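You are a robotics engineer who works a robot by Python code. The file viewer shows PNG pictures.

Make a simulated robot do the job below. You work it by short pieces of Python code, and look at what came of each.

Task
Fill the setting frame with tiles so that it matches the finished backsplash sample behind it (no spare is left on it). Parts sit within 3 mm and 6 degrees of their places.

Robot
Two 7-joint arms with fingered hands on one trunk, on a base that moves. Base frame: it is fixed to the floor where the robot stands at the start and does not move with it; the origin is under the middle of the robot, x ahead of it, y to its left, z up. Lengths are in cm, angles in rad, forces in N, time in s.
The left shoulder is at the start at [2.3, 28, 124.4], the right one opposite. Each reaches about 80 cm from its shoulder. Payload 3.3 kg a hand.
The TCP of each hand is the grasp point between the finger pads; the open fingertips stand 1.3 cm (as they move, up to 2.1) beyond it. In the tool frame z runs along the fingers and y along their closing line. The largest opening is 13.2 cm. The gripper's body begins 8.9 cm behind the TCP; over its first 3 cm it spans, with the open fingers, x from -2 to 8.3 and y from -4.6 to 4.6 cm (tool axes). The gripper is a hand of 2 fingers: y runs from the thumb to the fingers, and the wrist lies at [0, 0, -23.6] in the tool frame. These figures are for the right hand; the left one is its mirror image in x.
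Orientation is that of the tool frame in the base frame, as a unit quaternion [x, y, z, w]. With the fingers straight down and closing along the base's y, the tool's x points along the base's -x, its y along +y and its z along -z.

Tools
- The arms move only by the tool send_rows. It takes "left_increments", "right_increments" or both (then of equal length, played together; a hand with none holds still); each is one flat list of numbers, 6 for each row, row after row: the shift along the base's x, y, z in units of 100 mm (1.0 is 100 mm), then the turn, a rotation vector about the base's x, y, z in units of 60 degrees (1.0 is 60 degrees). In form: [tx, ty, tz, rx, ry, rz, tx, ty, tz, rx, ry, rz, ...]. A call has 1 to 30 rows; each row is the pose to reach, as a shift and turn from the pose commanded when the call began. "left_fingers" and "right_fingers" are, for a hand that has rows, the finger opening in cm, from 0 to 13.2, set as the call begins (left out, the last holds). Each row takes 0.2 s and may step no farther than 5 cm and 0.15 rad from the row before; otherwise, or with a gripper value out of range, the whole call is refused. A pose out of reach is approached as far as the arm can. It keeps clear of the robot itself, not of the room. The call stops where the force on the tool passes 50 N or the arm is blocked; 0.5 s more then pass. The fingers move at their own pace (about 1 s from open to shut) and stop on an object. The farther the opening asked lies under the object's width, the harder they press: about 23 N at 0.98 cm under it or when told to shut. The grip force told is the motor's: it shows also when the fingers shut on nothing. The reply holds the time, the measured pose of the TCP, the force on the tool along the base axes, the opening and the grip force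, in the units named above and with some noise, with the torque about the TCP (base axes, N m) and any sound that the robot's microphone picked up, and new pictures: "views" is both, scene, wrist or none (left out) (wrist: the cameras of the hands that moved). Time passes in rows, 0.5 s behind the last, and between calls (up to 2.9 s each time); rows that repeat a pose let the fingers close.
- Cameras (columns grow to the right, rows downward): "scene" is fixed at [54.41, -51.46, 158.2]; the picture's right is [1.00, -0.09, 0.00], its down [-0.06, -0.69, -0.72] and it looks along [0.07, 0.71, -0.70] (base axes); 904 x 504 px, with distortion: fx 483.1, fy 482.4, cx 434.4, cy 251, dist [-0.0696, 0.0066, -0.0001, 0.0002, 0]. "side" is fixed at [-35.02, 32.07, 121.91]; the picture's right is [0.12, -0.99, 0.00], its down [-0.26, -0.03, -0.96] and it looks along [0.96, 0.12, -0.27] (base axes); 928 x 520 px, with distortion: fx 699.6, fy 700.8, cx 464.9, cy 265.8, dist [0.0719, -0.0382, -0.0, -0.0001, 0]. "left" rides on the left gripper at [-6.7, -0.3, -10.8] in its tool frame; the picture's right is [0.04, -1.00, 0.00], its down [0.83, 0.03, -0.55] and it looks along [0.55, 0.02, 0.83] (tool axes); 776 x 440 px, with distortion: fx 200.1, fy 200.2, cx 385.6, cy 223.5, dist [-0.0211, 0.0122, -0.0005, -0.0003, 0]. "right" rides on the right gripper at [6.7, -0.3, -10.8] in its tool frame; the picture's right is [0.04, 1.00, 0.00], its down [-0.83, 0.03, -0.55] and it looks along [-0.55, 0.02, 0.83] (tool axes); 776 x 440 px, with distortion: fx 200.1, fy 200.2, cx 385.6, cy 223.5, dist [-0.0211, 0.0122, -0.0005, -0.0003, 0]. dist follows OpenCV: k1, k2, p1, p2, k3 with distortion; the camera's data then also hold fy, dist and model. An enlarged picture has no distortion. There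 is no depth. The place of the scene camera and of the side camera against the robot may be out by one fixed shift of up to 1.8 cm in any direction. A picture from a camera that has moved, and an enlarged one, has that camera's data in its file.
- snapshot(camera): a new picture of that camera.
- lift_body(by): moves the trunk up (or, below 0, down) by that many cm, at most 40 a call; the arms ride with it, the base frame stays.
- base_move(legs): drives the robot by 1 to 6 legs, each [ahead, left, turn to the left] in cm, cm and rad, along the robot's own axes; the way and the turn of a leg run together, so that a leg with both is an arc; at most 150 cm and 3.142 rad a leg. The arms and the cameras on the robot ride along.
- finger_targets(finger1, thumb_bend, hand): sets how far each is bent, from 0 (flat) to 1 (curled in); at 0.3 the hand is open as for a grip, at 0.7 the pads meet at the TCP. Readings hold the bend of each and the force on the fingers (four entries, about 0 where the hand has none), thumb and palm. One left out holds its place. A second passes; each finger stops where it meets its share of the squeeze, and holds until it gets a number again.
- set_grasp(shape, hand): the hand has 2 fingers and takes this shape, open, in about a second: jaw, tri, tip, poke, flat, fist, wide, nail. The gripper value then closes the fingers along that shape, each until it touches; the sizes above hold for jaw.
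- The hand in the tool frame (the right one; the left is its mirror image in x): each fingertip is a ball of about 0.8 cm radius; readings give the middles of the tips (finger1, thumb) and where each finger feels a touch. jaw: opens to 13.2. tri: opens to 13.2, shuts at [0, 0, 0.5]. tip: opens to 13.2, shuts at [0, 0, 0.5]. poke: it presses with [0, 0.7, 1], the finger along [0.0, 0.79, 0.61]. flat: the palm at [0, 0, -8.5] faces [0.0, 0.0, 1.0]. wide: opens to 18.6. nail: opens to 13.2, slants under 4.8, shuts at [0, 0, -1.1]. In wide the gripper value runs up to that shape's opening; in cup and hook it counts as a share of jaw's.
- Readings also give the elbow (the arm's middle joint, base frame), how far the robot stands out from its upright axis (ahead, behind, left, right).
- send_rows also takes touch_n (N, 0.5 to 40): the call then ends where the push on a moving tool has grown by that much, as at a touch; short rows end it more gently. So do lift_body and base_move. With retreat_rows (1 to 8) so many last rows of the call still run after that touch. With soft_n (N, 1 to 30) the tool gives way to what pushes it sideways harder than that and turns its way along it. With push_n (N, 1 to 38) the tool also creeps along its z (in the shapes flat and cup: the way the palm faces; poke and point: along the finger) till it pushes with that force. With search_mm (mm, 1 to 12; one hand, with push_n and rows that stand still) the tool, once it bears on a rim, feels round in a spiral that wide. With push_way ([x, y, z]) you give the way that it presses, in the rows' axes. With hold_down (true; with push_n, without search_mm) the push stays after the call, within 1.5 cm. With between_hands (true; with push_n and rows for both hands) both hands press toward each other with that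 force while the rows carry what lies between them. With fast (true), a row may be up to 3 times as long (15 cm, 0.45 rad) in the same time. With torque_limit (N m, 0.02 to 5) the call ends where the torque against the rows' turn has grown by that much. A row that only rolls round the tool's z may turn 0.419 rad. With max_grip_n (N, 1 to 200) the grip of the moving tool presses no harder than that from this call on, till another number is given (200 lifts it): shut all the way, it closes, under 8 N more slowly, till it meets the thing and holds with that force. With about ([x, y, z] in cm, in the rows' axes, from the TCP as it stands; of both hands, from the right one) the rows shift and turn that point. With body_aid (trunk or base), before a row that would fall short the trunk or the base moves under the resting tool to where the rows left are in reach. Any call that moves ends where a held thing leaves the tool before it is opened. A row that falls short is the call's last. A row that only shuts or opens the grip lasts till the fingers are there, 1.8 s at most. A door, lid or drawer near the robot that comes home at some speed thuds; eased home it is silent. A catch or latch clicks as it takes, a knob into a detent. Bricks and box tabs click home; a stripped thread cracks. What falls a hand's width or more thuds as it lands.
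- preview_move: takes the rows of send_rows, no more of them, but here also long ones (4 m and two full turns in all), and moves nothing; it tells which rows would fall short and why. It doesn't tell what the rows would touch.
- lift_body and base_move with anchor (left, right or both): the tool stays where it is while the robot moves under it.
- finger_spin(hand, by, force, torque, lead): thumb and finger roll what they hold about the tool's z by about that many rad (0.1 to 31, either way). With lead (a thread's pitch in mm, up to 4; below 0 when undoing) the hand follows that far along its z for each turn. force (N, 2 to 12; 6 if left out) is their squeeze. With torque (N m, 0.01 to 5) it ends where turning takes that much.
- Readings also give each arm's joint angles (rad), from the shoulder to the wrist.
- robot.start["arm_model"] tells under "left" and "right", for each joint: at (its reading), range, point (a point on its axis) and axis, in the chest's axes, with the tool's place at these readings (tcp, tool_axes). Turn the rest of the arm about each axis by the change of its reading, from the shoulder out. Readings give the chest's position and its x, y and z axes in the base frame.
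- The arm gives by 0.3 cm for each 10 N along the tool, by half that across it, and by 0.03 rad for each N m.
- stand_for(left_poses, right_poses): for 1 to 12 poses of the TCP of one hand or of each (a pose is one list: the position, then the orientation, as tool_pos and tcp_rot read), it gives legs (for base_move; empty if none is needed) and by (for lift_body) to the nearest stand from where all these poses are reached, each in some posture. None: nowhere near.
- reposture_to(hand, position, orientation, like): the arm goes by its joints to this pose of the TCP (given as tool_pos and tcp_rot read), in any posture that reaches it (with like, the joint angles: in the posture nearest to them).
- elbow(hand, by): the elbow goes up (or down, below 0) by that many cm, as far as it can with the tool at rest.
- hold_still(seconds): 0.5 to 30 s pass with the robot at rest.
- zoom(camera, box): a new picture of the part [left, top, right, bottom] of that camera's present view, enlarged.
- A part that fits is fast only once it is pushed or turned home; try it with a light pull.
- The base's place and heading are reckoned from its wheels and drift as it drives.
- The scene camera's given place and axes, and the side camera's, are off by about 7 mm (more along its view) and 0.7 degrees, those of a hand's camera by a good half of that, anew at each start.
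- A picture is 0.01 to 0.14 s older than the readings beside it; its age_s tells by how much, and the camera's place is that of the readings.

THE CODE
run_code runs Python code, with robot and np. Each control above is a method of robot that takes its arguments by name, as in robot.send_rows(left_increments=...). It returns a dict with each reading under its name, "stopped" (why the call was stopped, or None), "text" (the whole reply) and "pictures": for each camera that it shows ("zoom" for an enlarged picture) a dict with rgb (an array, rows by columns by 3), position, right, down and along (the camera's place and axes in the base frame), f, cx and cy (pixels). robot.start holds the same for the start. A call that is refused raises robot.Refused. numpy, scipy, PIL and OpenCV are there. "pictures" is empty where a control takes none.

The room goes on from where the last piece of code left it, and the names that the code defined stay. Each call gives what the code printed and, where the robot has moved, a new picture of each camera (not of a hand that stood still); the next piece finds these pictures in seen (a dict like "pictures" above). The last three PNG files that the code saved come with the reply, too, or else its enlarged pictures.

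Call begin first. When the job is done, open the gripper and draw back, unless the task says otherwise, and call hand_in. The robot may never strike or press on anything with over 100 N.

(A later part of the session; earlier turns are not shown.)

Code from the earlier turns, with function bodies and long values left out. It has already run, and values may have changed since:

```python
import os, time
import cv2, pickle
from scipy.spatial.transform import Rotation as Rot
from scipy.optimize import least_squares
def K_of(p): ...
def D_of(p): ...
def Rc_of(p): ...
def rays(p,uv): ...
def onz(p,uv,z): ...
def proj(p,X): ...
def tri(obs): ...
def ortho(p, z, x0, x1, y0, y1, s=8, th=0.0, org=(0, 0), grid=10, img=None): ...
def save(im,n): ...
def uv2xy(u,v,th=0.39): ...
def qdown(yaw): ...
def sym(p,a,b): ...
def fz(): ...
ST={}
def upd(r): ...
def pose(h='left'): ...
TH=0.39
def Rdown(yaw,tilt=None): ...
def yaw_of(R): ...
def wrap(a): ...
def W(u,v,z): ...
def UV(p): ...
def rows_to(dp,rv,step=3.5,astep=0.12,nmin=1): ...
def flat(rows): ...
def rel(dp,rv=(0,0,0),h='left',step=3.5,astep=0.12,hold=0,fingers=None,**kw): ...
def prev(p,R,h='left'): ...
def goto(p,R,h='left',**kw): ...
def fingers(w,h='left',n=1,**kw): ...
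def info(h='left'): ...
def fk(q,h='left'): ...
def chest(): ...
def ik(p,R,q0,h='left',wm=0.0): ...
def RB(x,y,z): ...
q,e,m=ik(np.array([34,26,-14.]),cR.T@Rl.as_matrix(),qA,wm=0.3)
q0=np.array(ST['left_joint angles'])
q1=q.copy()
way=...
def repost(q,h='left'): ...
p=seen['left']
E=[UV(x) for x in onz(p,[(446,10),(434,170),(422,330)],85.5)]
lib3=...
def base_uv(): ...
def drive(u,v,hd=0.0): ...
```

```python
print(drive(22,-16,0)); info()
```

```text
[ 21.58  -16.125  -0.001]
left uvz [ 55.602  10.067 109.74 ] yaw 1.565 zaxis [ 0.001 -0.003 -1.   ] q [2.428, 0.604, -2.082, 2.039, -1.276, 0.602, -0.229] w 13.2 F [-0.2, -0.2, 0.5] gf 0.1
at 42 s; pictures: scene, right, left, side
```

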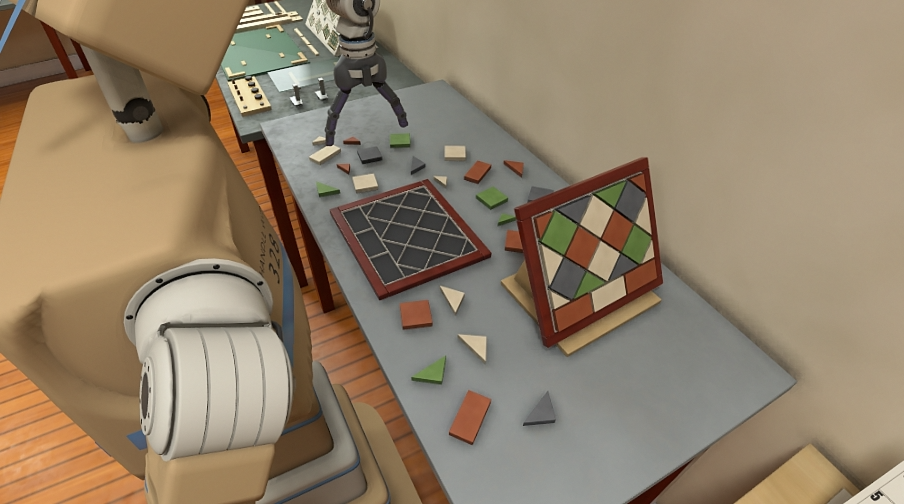

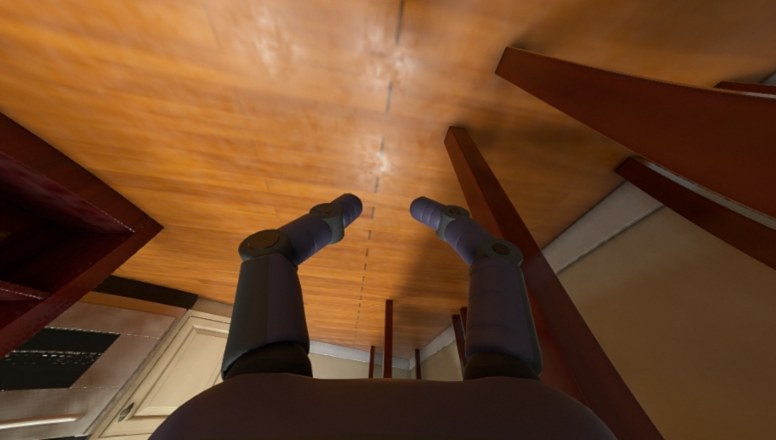

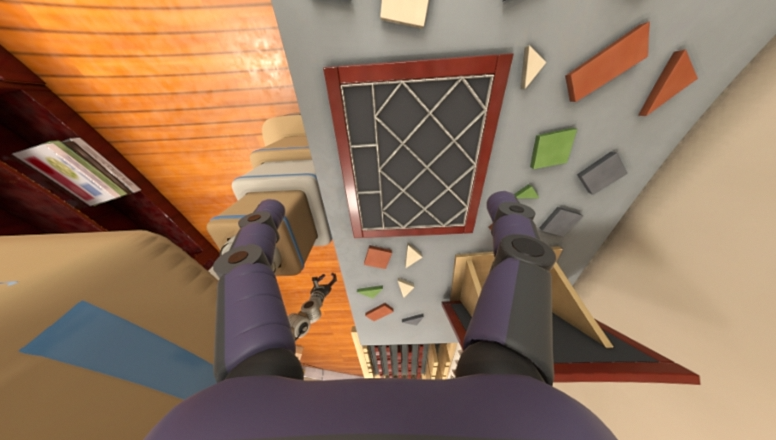

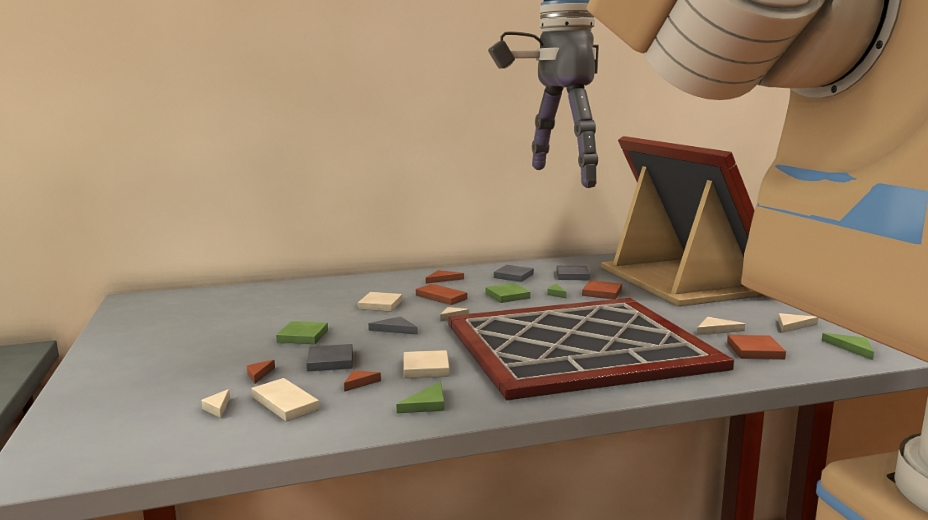

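```python
def zoom(cam,cx,cy,k):
    Wd,Hd={'left':(776,440),'right':(776,440),'scene':(904,504),'side':(928,520)}[cam]
    w,h=Wd/k,Hd/k
    l=min(max(cx-w/2,0),Wd-w);t=min(max(cy-h/2,0),Hd-h)
    r=robot.zoom(camera=cam,box=[float(l),float(t),float(l+w),float(t+h)])
    return r['pictures']['zoom']
def turn_to(p,yaw,yaw0=None,**kw):
    # go to p with unwrapped yaw, by way of small turns
    p0,R0=pose()
    y0=cur_yaw()
    n=max(1,int(np.ceil(abs(yaw-y0)/2.0)))
    for i in range(1,n+1):
        r=goto(p0+(np.array(p)-p0)*i/n,Rdown(y0+(yaw-y0)*i/n),**kw)
    return r
def cur_yaw():
    y=yaw_of(pose()[1]); est=ST['left_joint angles'][6]+1.57+0.4+base_uv()[2]
    return y+2*np.pi*np.round((est-y)/(2*np.pi))
views=[]
for (u,v,z,yaw) in [(60,4,100,1.57),(60,5,100,0),(59,6,100,-0.8),(62,5,100,3.14),(60,7,100,4.3)]:
    turn_to(W(u,v,z),yaw); info()
    upd(robot.hold_still(seconds=0.5))
    views.append(zoom('left',388,150,2))
r=robot.zoom(camera='left',box=[300,100,476,200]);print(r['text'])
save(np.vstack([np.hstack([v['rgb'] for v in views[:2]]),np.hstack([v['rgb'] for v in views[3:5]])]),'a.png')
```

```text
left uvz [ 60.323   3.823 100.08 ] yaw 1.565 zaxis [ 0.001 -0.003 -1.   ] q [2.107, 0.377, -2.1, 1.838, -1.133, 0.38, -0.161] w 13.2 F [0.3, 0.1, 0.0] gf 0.0
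left uvz [60.014  5.15  99.98 ] yaw 0.004 zaxis [ 0.003 -0.004 -1.   ] q [2.162, 0.396, -2.19, 1.883, -1.051, 0.389, -1.712] w 13.2 F [-1.1, 0.1, 0.1] gf 0.1
left uvz [58.94   5.851 99.85 ] yaw -0.805 zaxis [ 0.003  0.004 -1.   ] q [2.19, 0.417, -2.215, 1.941, -1.031, 0.377, -2.499] w 13.2 F [-0.6, -0.3, -0.2] gf 0.1
left uvz [ 61.898   4.84  100.08 ] yaw 3.136 zaxis [-0.001  0.006 -1.   ] q [2.012, 0.407, -1.986, 1.73, -1.279, 0.346, 1.286] w 13.2 F [-1.2, 0.5, 0.4] gf 0.0
left uvz [60.143  7.119 99.99 ] yaw -1.972 zaxis [ 0.003 -0.    -1.   ] q [2.035, 0.508, -1.983, 1.861, -1.281, 0.316, 2.485] w 13.2 F [-0.4, -0.8, -0.2] gf 0.1
4.38 times; it has an f, cx and cy of its own
at 62 s; pictures: scene, left, side, a.png
```

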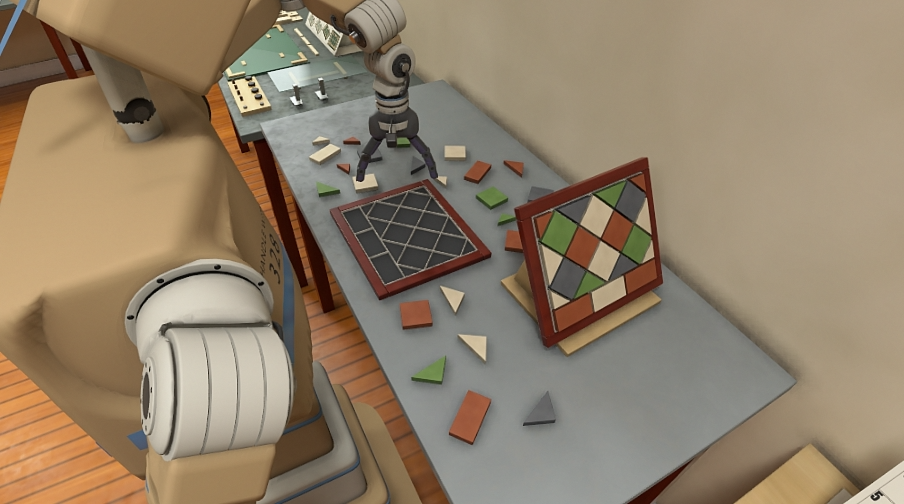

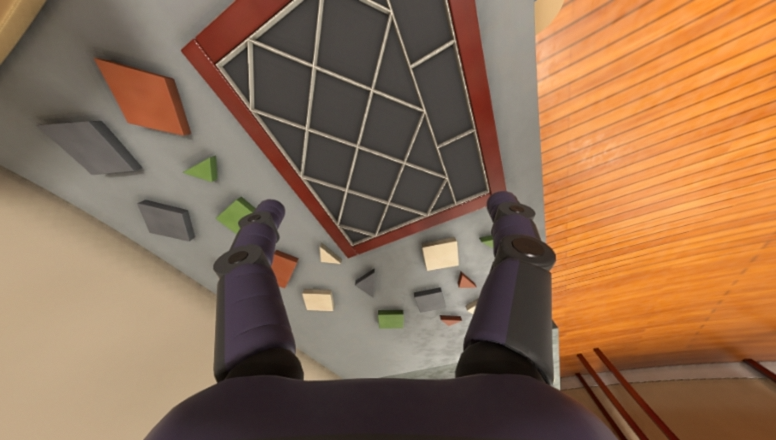

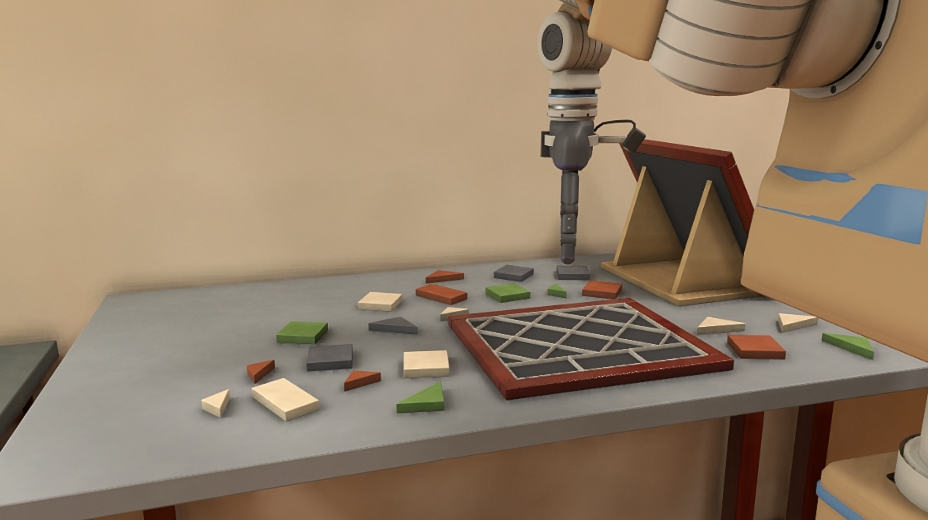

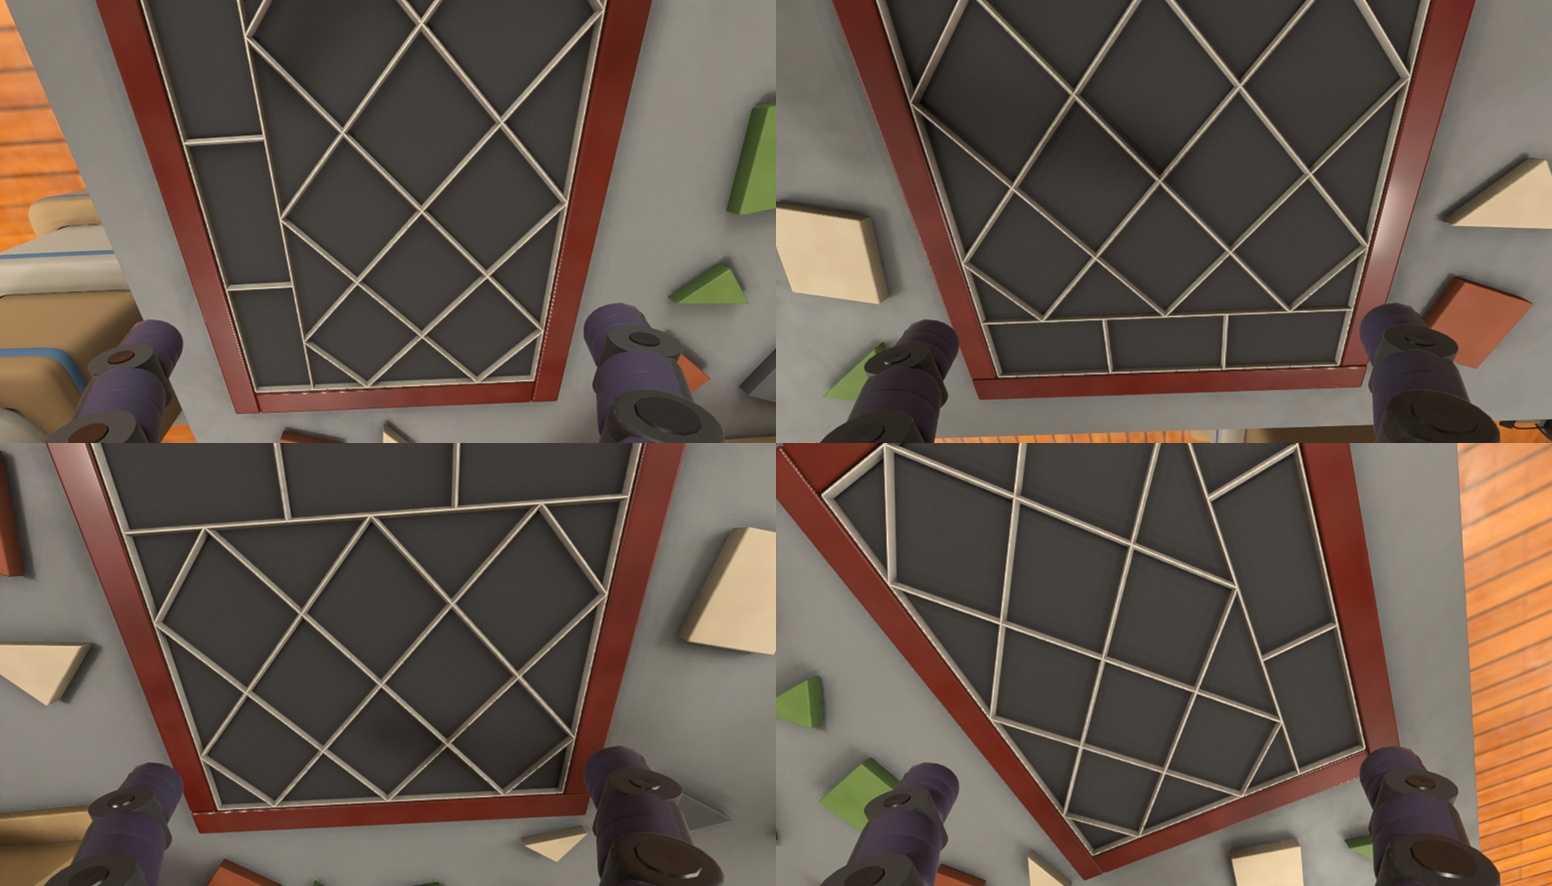

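```python
obs={3:{(-2,-2):(205,530),(-2,0):(371,517),(-2,2):(541,507),(-1,-3):(159,624),(-1,-1):(302,613),(-1,1):(452,604),(-1,3):(605,595),(0,-2):(247,692),(0,0):(382,684),(0,2):(519,676),(1,-3):(203,756),(1,-1):(325,749),(1,1):(448,745),(1,3):(573,740),(2,-2):(275,802),(2,0):(389,797),(2,2):(505,792)},
1:{(1,3):(914,105),(1,1):(1073,93),(1,-1):(1239,85),(1,-3):(1409,78),(0,2):(1015,188),(0,0):(1159,181),(0,-2):(1310,174),(-1,3):(966,264),(-1,1):(1096,259),(-1,-1):(1229,252),(-1,-3):(1367,247),(-2,2):(1045,318),(-2,0):(1166,314),(-2,-2):(1290,310)},
0:{(-2,2):(247,38),(-2,0):(283,220),(-2,-2):(306,344),(0,2):(422,24),(0,0):(422,211),(0,-2):(422,334),(-1,1):(343,132),(-1,-1):(358,282),(-1,-3):(367,384),(1,1):(501,122),(1,-1):(488,274),(1,-3):(479,379),(2,0):(565,202),(2,-2):(542,331)}}
off={3:(0,443),1:(776,0),0:(0,0)}
def corr(p,c):
    R=Rc_of(p); q=dict(p)
    q['position']=np.array(p['position'])+R@np.asarray(c[:3]); R2=R@Rot.from_rotvec(c[3:6]).as_matrix()
    q['right'],q['down'],q['along']=R2.T
    return q
def F2W(F,ab,z):
    ab=np.asarray(ab,float).reshape(-1,2);c,s=np.cos(F[2]),np.sin(F[2])
    return np.c_[F[0]+c*ab[:,0]-s*ab[:,1],F[1]+s*ab[:,0]+c*ab[:,1],np.broadcast_to(z,len(ab))]
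def f(x):
    res=[]
    for k,o in obs.items():
        ab=np.array(list(o.keys()))*x[4]/2; uv=np.array(list(o.values()))-off[k]
        res.append((proj(corr(views[k],x[5:11]),F2W(x[:3],ab,x[3]))-uv).ravel())
    return np.r_[np.concatenate(res),x[5:8]/0.4,x[8:11]/0.007]
s=least_squares(f,np.r_[uv2xy(63,5),0.39,87,8.4,np.zeros(6)]);print(s.x,UV(s.x[:2]),np.std(s.fun))
x0=s.x.copy()
turn_to(W(60,5,91),3.14,fingers=9); info()
upd(robot.hold_still(seconds=0.5))
views.append(zoom('left',388,150,2))
z1=zoom('left',388,150,6)
z2=zoom('side',560,360,6)
```

```text
[56.445 28.385  0.401 82.448  9.641  0.349 -0.529 -0.411 -0.008 -0.009 -0.006] [62.998  4.794] 1.163813911223982
left uvz [59.863  4.888 91.02 ] yaw 3.136 zaxis [-0.006  0.001 -1.   ] q [1.894, 0.38, -2.173, 1.806, -1.042, 0.173, 1.377] w 8.84 F [-0.5, 0.7, -0.2] gf 0.1
at 65 s; pictures: scene, left, side, 097_zoom.png, 098_zoom.png, 099_zoom.png
```

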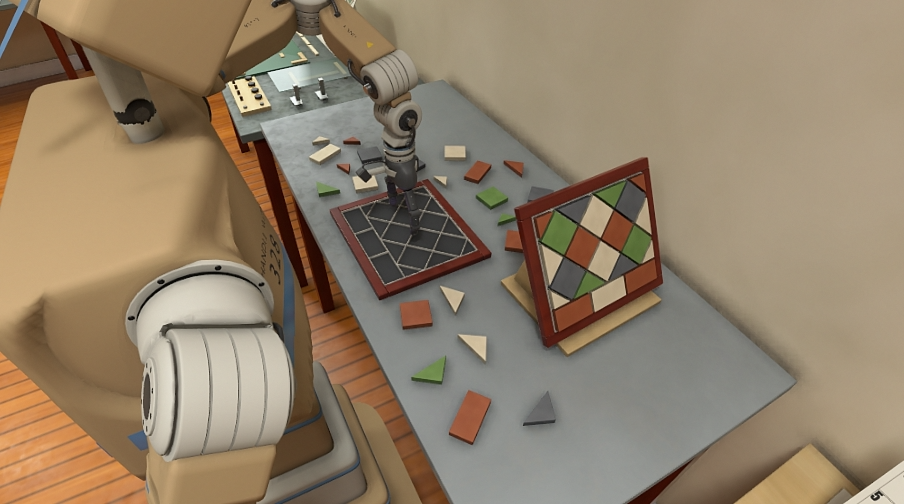

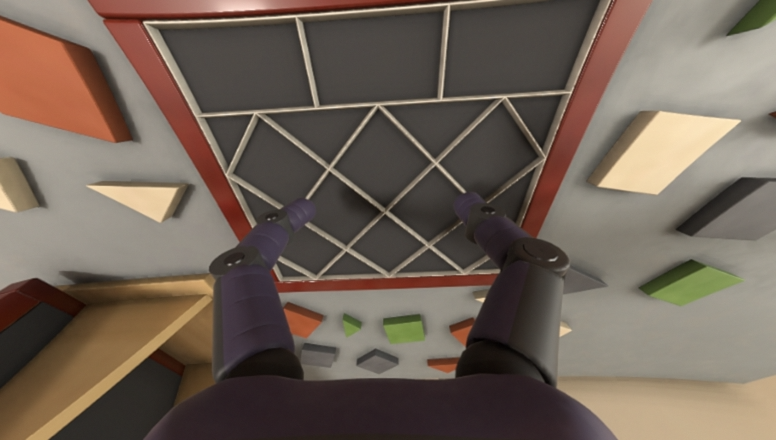

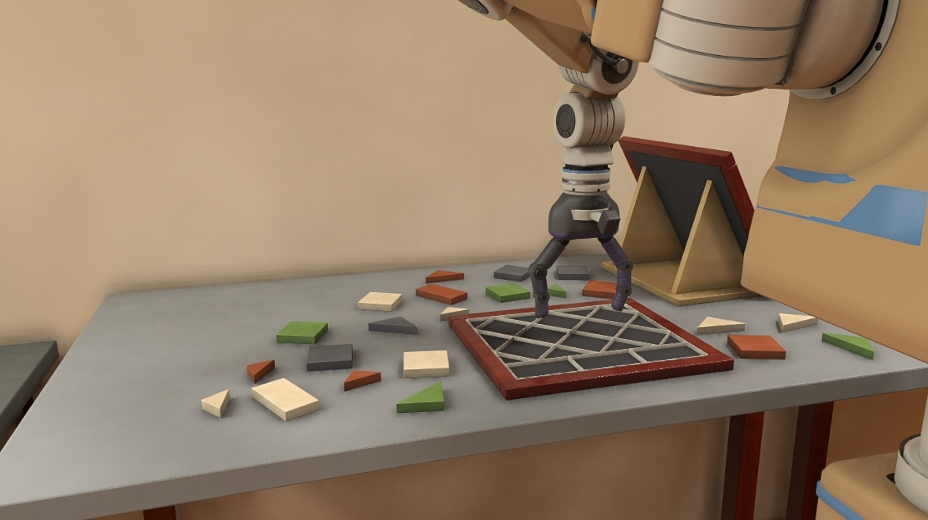

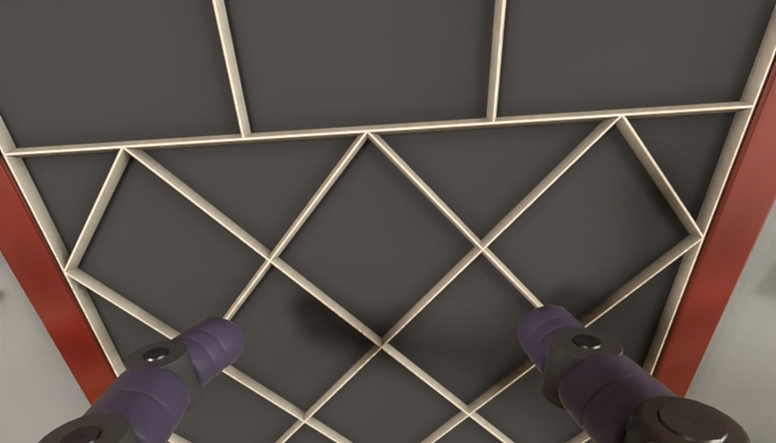

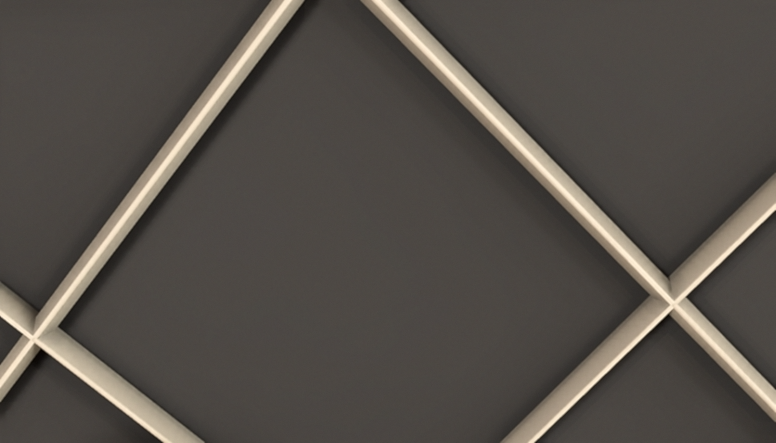

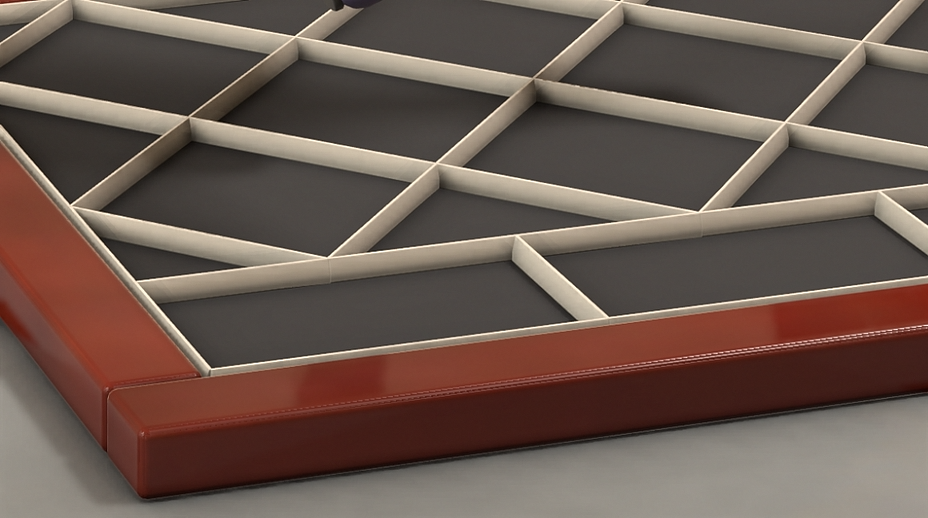

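```python
obs[5]={(-2,-2):(125,149),(-2,0):(367,132),(-2,2):(620,117),(-1,-3):(67,270),(-1,-1):(271,259),(-1,1):(483,248),(-1,3):(701,237),(0,0):(382,344),(1,-1):(305,418),(1,1):(469,413)};off[5]=(0,0)
s=least_squares(f,np.r_[uv2xy(63,5),0.39,87,8.4,np.zeros(6)]);print(s.x,UV(s.x[:2]),np.std(s.fun))
x0=s.x.copy()
print(onz(corr(views[5],x0[5:]),[(245,137),(493,120)],x0[3]))
P=onz(corr(seen['left'],x0[5:]),[(145,21),(298,17),(448,3)],x0[3])
c,s_=np.cos(x0[2]),np.sin(x0[2]);print((P[:,:2]-x0[:2])@np.array([[c,-s_],[s_,c]]))
for (u,v,z,yaw) in [(58,-2,92,2.3),(66,10,92,1.57),(56,10,92,0.7),(58,2,92,-0.4),(60,8,108,1.0)]:
    turn_to(W(u,v,z),yaw)
    upd(robot.hold_still(seconds=0.5))
    views.append(zoom('left',388,140,2))
info()
```

```text
[56.169 28.285  0.398 86.521  8.329  0.303  0.26  -0.123 -0.01  -0.009 -0.003] [62.704  4.807] 1.1953400063662676
[[50.021 21.209 86.521]
 [46.768 28.873 86.521]]
[[-12.858 -12.499]
 [-12.75   -4.076]
 [-12.813   4.138]]
left uvz [ 59.93    7.942 108.05 ] yaw 0.994 zaxis [ 0.004 -0.002 -1.   ] q [2.304, 0.489, -2.077, 1.831, -1.274, 0.564, -0.88] w 8.84 F [0.9, -0.1, -0.7] gf 0.0
at 80 s; pictures: scene, left, side, 109_zoom.png, 112_zoom.png, 115_zoom.png
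```

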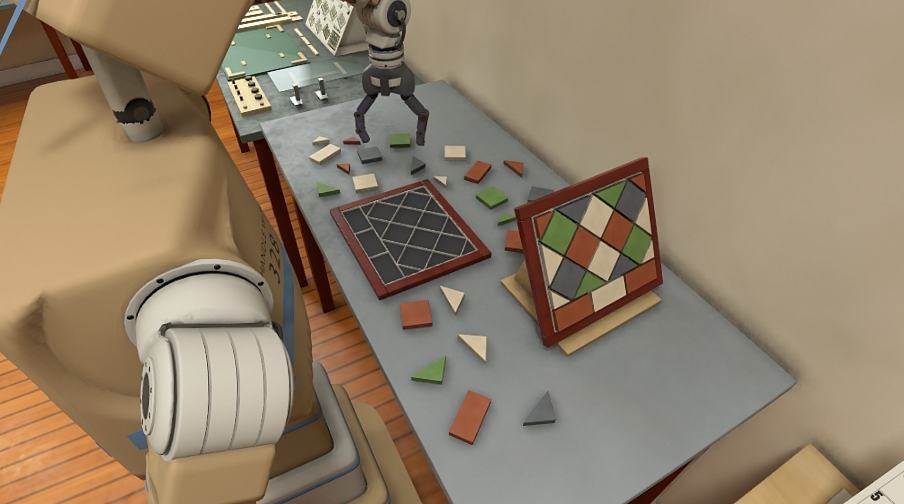

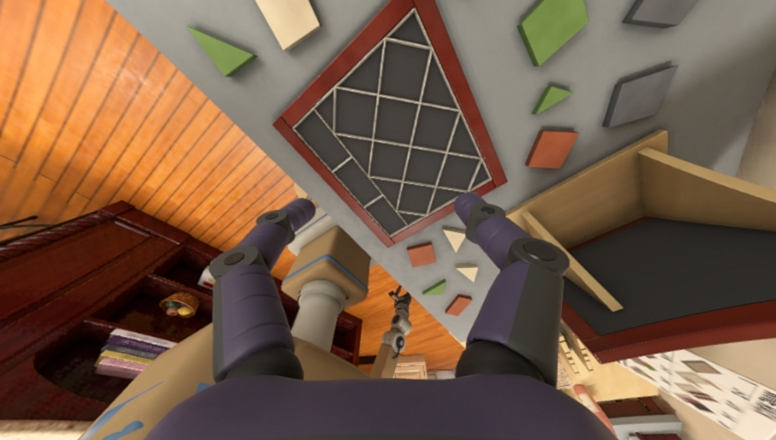

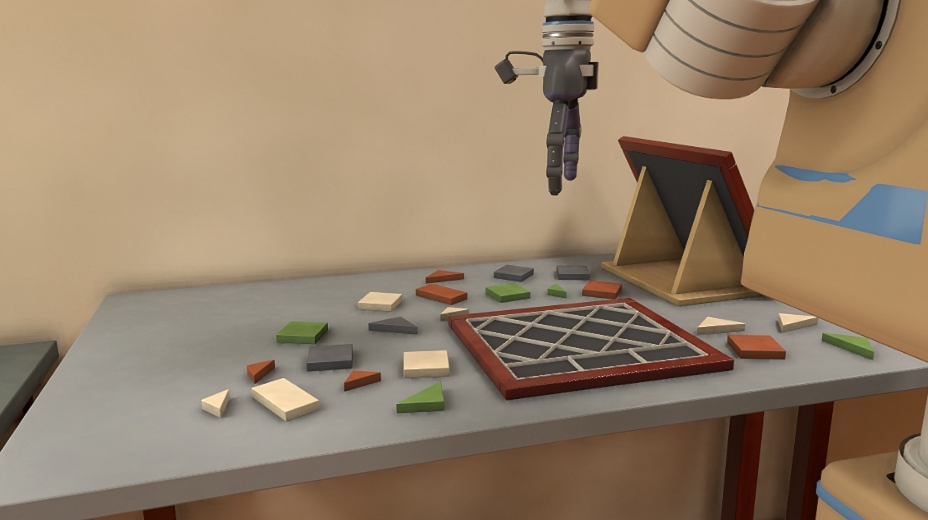

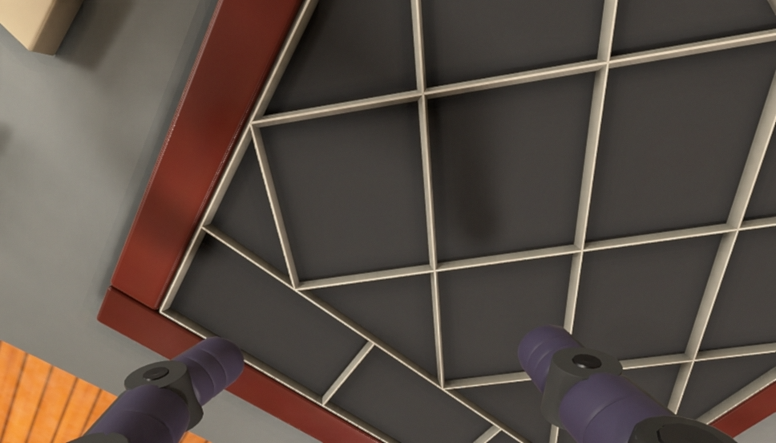

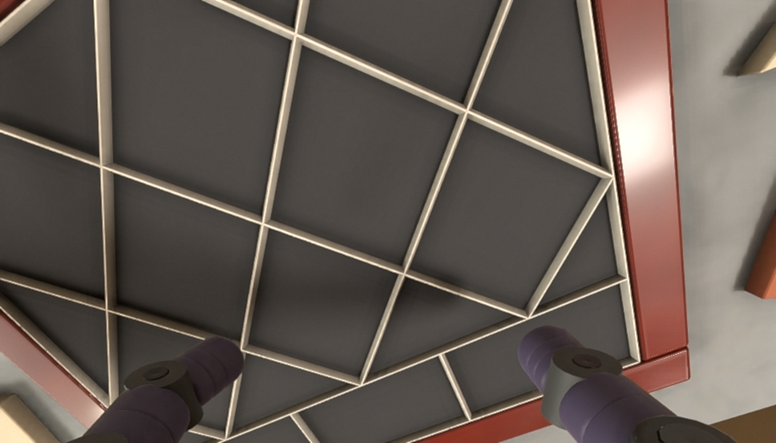

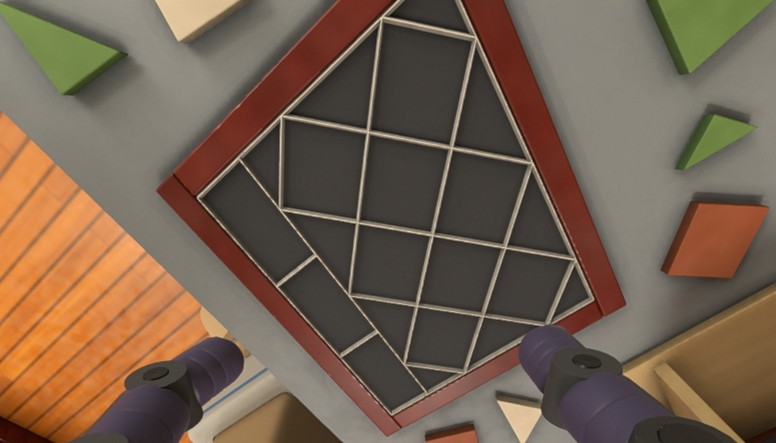

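```python
lib4=r'''
from scipy.ndimage import map_coordinates, gaussian_filter
def cells_of(D,B):
    h=D/2;C={}
    def P(*l): return np.array(l,float)*h
    for n,(i,j) in {'S_f_l':(1,2),'S_f_m':(1,0),'S_f_r':(1,-2),'S_m_l':(0,1),'S_m_r':(0,-1),'S_n_l':(-1,2),'S_n_m':(-1,0),'S_n_r':(-1,-2)}.items():
        C[n]=P((i+1,j),(i,j+1),(i-1,j),(i,j-1))
    # triangles: right-angle vertex first, counter-clockwise
    C['H_f_l']=P((1,1),(2,0),(2,2));C['H_f_r']=P((1,-1),(2,-2),(2,0))
    C['H_n_l']=P((-1,1),(-2,2),(-2,0));C['H_n_r']=P((-1,-1),(-2,0),(-2,-2))
    C['H_l']=P((0,2),(1,3),(-1,3));C['H_r']=P((0,-2),(-1,-3),(1,-3))
    C['C_f_l']=P((2,3),(1,3),(2,2));C['C_f_r']=P((2,-3),(2,-2),(1,-3))
    C['C_n_l']=P((-2,3),(-2,2),(-1,3));C['C_n_r']=P((-2,-3),(-1,-3),(-2,-2))
    for n,j in {'B_l':2,'B_m':0,'B_r':-2}.items():
        C[n]=np.array([(-D,(j-1)*h),(-D,(j+1)*h),(-D-B,(j+1)*h),(-D-B,(j-1)*h)])
    return C
def edge_samples(poly,n=6,m=0.9):
    out=[];nr=[];tg=[]
    for i in range(len(poly)):
        a,b=poly[i],poly[(i+1)%len(poly)];L=np.linalg.norm(b-a);t=(b-a)/L
        for s in np.linspace(m,L-m,n): out.append(a+t*s);nr.append([-t[1],t[0]]);tg.append(t)
    return np.array(out),np.array(nr),np.array(tg)
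def profiles(img,uv,n,L,dt=0.25,wid=2):
    s=np.arange(-L,L+1e-6,dt);t=np.c_[-n[:,1],n[:,0]];acc=0
    for w in np.linspace(-wid,wid,5):
        X=uv[:,None,:]+s[None,:,None]*n[:,None,:]+w*t[:,None,:]
        X=X.astype(np.float32)
        acc=acc+cv2.remap(img,X[...,0],X[...,1],cv2.INTER_LINEAR)
    return s,acc/5
def img_normals(p,X,T,N):
    uv=proj(p,X);t=proj(p,X+T*0.05)-uv;t/=np.linalg.norm(t,axis=1,keepdims=True)
    n=np.c_[-t[:,1],t[:,0]];sg=np.sign(np.sum((proj(p,X+N*0.05)-uv)*n,1))
    return uv,n*sg[:,None]
def inimg(p,uv,m=8):
    H,Wd=p['rgb'].shape[:2];return (uv[:,0]>m)&(uv[:,0]<Wd-m)&(uv[:,1]>m)&(uv[:,1]<H-m)
def rib_pts(G,names=None):
    C=cells_of(G['D'],G['B']);S=[edge_samples(C[k]) for k in (names or C)]
    return [np.vstack([s[i] for s in S]) for i in range(3)]
def rib_X(F,G,ab,nr,top):
    return F2W(F,ab+nr*np.where(top,G['t0'],G['t1'])[:,None],np.where(top,F[3],F[3]-G['h']))
def rib_meas(p,F,G,L,names=None):
    ab,nr,tg=rib_pts(G,names);o=np.ones(len(ab),bool)
    Xt,Xb=rib_X(F,G,ab,nr,o),rib_X(F,G,ab,nr,~o)
    F0=[0,0,F[2]];T=F2W(F0,tg,0);N=F2W(F0,nr,0)
    ut,n=img_normals(p,Xt,T,N);ub=proj(p,Xb)
    top=np.sum((ut-ub)*n,1)>0
    uv=np.where(top[:,None],ut,ub)
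    ok=inimg(p,uv,L+4)&(((Xt-p['position'])@Rc_of(p))[:,2]>3)
    uv=np.where(ok[:,None],uv,10)
    s,pr=profiles(p['rgb'].astype(np.float32),uv,n,L+4)
    g=pr.mean(2);d=-(g[:,4:]-g[:,:-4]);sm=s[2:-2]
    d=np.where(np.abs(sm)[None]<=L,d,-99)
    k=d.argmax(1);ii=np.arange(len(k));pk=d[ii,k]
    idx=np.clip(k[:,None]+np.arange(-5,6)[None],0,d.shape[1]-1);w=np.clip(d[ii[:,None],idx]-0.5*pk[:,None],0,None)+1e-9
    e=(w*sm[idx]).sum(1)/w.sum(1)
    fl=pr[ii,np.clip(k+2+12,0,len(s)-1)];rb=pr[ii,np.clip(k+2-5,0,len(s)-1)]
    ok&=(pk>12)&(fl.mean(1)<115)&(fl[:,0]-fl[:,2]>-2)&(fl[:,0]-fl[:,2]<22)&(fl[:,1]>=fl[:,2]-2)&(rb[:,0]-rb[:,1]<35)&(rb[:,1]>rb[:,2])&(rb[:,0]>rb[:,1])
    return dict(i=np.where(ok)[0],top=top,m=(uv+e[:,None]*n)[ok],n=n[ok])
def rib_res(p,F,G,M,pts):
    ab,nr,tg=pts;i=M['i']
    return np.sum((proj(p,rib_X(F,G,ab[i],nr[i],M['top'][i]))-M['m'])*M['n'],1)
'''
open('lib4.py','w').write(lib4); exec(lib4)
nv=len(views)
x=np.r_[x0[:4],x0[4],4.45,0.5,0.03,0.15,x0[5:],np.zeros(6*nv)]
def unpack(x): return x[:4],dict(D=x[4],B=x[5],h=x[6],t0=x[7],t1=x[8]),x[9:15],x[15:].reshape(-1,6)
t0=time.time()
for L in (6,3,2):
    F,G,c,dv=unpack(x)
    Ms=[rib_meas(corr(views[k],c+dv[k]),F,G,L) for k in range(nv)]
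    def f2(x):
        F,G,c,dv=unpack(x);pts=rib_pts(G)
        return np.concatenate([rib_res(corr(views[k],c+dv[k]),F,G,Ms[k],pts)/1.0 for k in range(nv)]+[(dv/np.array([.03]*3+[.0015]*3)).ravel(),c[:3]/0.4,c[3:]/0.007])
    s=least_squares(f2,x,loss='soft_l1',x_scale='jac',max_nfev=15);x=s.x
    F,G,c,dv=unpack(x);n=sum(len(m['i']) for m in Ms)
    print(L,n,F,{k:round(v,3) for k,v in G.items()},c[:3],c[3:]*1000,np.std(s.fun[:n]),np.median(np.abs(s.fun[:n])),time.time()-t0)
print(dv*np.array([1,1,1,1e3,1e3,1e3]))
cov=np.linalg.inv(s.jac.T@s.jac);print(np.sqrt(np.diag(cov))[:15])
```

```text
6 3338 [56.205 28.29   0.401 86.4  ] {'D': np.float64(8.446), 'B': np.float64(4.63), 'h': np.float64(0.516), 't0': np.float64(0.036), 't1': np.float64(0.125)} [0.205 0.409 0.031] [ 1.067 -4.573 -4.807] 1.0611832664207013 0.4286760568449183 6.913092374801636
3 3522 [56.211 28.294  0.406 86.289] {'D': np.float64(8.441), 'B': np.float64(4.663), 'h': np.float64(0.49), 't0': np.float64(0.057), 't1': np.float64(0.122)} [0.144 0.387 0.125] [ 2.458 -1.153 -7.898] 0.9831576775261781 0.4036858606094078 9.724405527114868
2 3581 [56.184 28.305  0.406 86.189] {'D': np.float64(8.422), 'B': np.float64(4.682), 'h': np.float64(0.47), 't0': np.float64(0.077), 't1': np.float64(0.122)} [0.131 0.344 0.208] [ 2.203 -0.83  -8.045] 0.7424529942470728 0.3032702715739013 14.267954349517822
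[[ 0.109  0.004  0.003 -1.198  2.075  0.155]
 [ 0.084  0.014  0.025  0.467  0.149 -1.168]
 [ 0.071  0.003 -0.014 -1.269 -0.476  0.386]
 [-0.004  0.048  0.    -0.12   1.23   0.717]
 [-0.019 -0.007  0.058 -1.215  0.781  1.764]
 [ 0.031 -0.033 -0.043  1.817  0.553  0.554]
 [-0.096  0.036 -0.002 -0.469 -1.377 -0.838]
 [-0.004  0.011 -0.017  0.708 -2.203 -0.122]
 [-0.01  -0.01  -0.013  0.312 -1.142 -0.422]
 [-0.075 -0.016  0.024  0.662  0.14  -0.689]
 [-0.019 -0.05  -0.     0.37  -0.087 -0.278]]
[0.018 0.023 0.003 0.505 0.018 0.015 0.012 0.005 0.002 0.029 0.279 0.421 0.001 0.002 0.003]
at 80 s; pictures: none, as the robot has not moved
```

```python
lib5=r'''
def gn(fd,fp,x,it=6,c=0.6,eps=1e-5):
    # fd: data residuals (px, robust), fp: prior residuals
    for k in range(it):
        r=fd(x);rp=fp(x);w=1/np.sqrt(1+(r/c)**2)/c
        J=np.array([np.r_[(fd(x+eps*e)-r)*w,fp(x+eps*e)-rp]/eps for e in np.eye(len(x))]).T
        dx=-np.linalg.solve(J.T@J+1e-9*np.eye(len(x)),J.T@np.r_[r*w,rp]);x=x+dx
        if np.abs(dx).max()<1e-4: break
    return x,fd(x),np.sqrt(np.diag(np.linalg.inv(J.T@J+1e-9*np.eye(len(x)))))
'''
open('lib5.py','w').write(lib5); exec(lib5)
x=np.r_[x0[:4],x0[4],4.5,0.5,0.03,0.15,x0[5:],np.zeros(6*nv)]
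for L in (10,6,4,3):
    F,G,c,dv=unpack(x)
    Ms=[rib_meas(corr(views[k],c+dv[k]),F,G,L) for k in range(nv)]
    def fd(x):
        F,G,c,dv=unpack(x);pts=rib_pts(G)
        return np.concatenate([rib_res(corr(views[k],c+dv[k]),F,G,Ms[k],pts) for k in range(nv)])
    fp=lambda x: np.r_[(x[15:].reshape(-1,6)/np.array([.03]*3+[.0015]*3)).ravel(),x[9:12]/.4,x[12:15]/.007]
    x,r,sd_=gn(fd,fp,x,it=4,c=1.0 if L>5 else .5)
    F,G,c,dv=unpack(x)
    print(L,len(r),F,{k:round(float(v),3) for k,v in G.items()},c[:3],c[3:]*1000,np.std(r),np.median(np.abs(r)))
print(dv*np.array([1,1,1,1e3,1e3,1e3]));print(sd_[:15])
def draw_poly(im,p,X,col=(0,255,0),closed=True):
    uv=proj(p,X);cv2.polylines(im,[np.round(uv*16).astype(np.int32)],closed,col,1,cv2.LINE_AA,4)
ims=[]
for k in (0,8):
    im=views[k]['rgb'].copy();p=corr(views[k],c+dv[k]);M=Ms[k]
    rr=rib_res(p,F,G,M,rib_pts(G))
    for m,e in zip(M['m'],rr): cv2.circle(im,(int(round(m[0])),int(round(m[1]))),2,(0,255,0) if abs(e)<.7 else (255,0,0) if e>0 else (0,0,255),-1)
    ims.append(im)
save(np.hstack(ims),'a.png')
Ps=[robot.snapshot(camera='left')['pictures']['left'] for i in range(5)]
print(np.array([np.r_[p['position'],p['along']*100] for p in Ps]))
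```

```text
10 3192 [56.205 28.3    0.405 86.238] {'D': 8.422, 'B': 4.676, 'h': 0.488, 't0': 0.048, 't1': 0.132} [0.122 0.308 0.214] [ 0.916 -0.353 -7.047] 1.3599526509037494 0.3296787240334479
6 3224 [56.199 28.303  0.406 86.194] {'D': 8.421, 'B': 4.675, 'h': 0.476, 't0': 0.063, 't1': 0.127} [0.115 0.311 0.236] [ 1.402 -0.011 -7.445] 1.2265614195056023 0.3032611427544943
4 3384 [56.19  28.302  0.407 86.134] {'D': 8.401, 'B': 4.695, 'h': 0.455, 't0': 0.077, 't1': 0.133} [0.12  0.294 0.306] [ 1.842  0.019 -8.438] 1.2061100072946185 0.19303921064842922
3 3566 [56.194 28.3    0.407 86.141] {'D': 8.401, 'B': 4.7, 'h': 0.456, 't0': 0.073, 't1': 0.139} [0.119 0.286 0.298] [ 1.478 -0.048 -8.335] 0.9573113532043075 0.162528917924786
[[ 0.084  0.004  0.003 -0.924  2.394  0.599]
 [ 0.053  0.016  0.029  0.266  0.924 -0.808]
 [ 0.044  0.024 -0.028 -0.957  0.26   0.704]
 [-0.002  0.026  0.004 -0.291  0.984  0.077]
 [-0.024  0.004  0.059 -0.409  0.78   1.761]
 [ 0.035 -0.05  -0.058  0.628 -0.068  0.159]
 [-0.077  0.048 -0.012 -0.145 -1.846 -0.731]
 [-0.024  0.015 -0.001  0.301 -1.856 -0.497]
 [ 0.003 -0.016 -0.006 -0.012 -0.344 -0.501]
 [-0.07  -0.026  0.025  0.84  -0.689 -0.724]
 [-0.023 -0.042 -0.013  0.77  -0.544 -0.42 ]]
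[0.012 0.012 0.002 0.394 0.012 0.009 0.006 0.002 0.001 0.017 0.218 0.329 0.001 0.001 0.002]
[[ 53.97  36.6  118.75 -12.02 -54.27 -83.13]
 [ 53.97  36.6  118.75 -12.02 -54.27 -83.13]
 [ 53.97  36.6  118.75 -12.02 -54.27 -83.13]
 [ 53.97  36.6  118.75 -12.02 -54.27 -83.13]
 [ 53.97  36.6  118.75 -12.02 -54.27 -83.13]]
at 80 s; pictures: a.png
```

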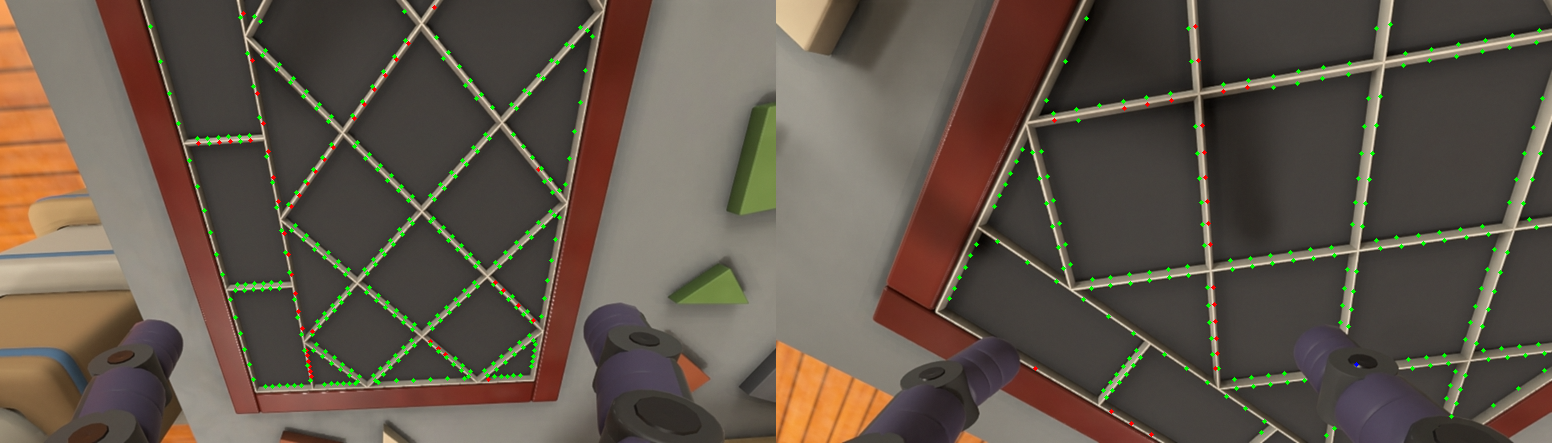

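```python
CAM=c.copy();FR=F.copy();GG=dict(G)
pickle.dump((CAM,FR,GG),open('cal.pkl','wb'))
rs=[upd(robot.hold_still(seconds=0.5)) for i in range(6)]
print(np.array([r['left_tool_pos']+r['left_tcp_rot'] for r in rs]))
tv=[]
for (u,v,z,yaw) in [(57,33,100,1.57),(58,36,100,3.14),(56,30,98,4.3),(68,22,102,3.3)]:
    turn_to(W(u,v,z),yaw,fingers=13.2)
    upd(robot.hold_still(seconds=0.5))
    tv.append(corr(zoom('left',388,130,2),CAM))
info()
save(np.vstack([np.hstack([v['rgb'] for v in tv[:2]]),np.hstack([v['rgb'] for v in tv[2:4]])]),'a.png')
```

```text
[[ 52.41   30.12  108.05   -0.638   0.77   -0.004   0.001]
 [ 52.41   30.13  108.05   -0.638   0.77   -0.004   0.001]
 [ 52.41   30.13  108.05   -0.638   0.77   -0.004   0.001]
 [ 52.41   30.12  108.05   -0.638   0.77   -0.004   0.001]
 [ 52.41   30.13  108.05   -0.638   0.77   -0.004   0.001]
 [ 52.41   30.13  108.05   -0.638   0.77   -0.004   0.001]]
left uvz [ 68.032  22.051 101.94 ] yaw -2.983 zaxis [-0.001  0.002 -1.   ] q [2.094, 0.585, -2.272, 1.285, -1.302, 0.51, 0.778] w 13.13 F [-0.1, 0.4, 0.5] gf 0.1
at 97 s; pictures: scene, left, side, a.png
```

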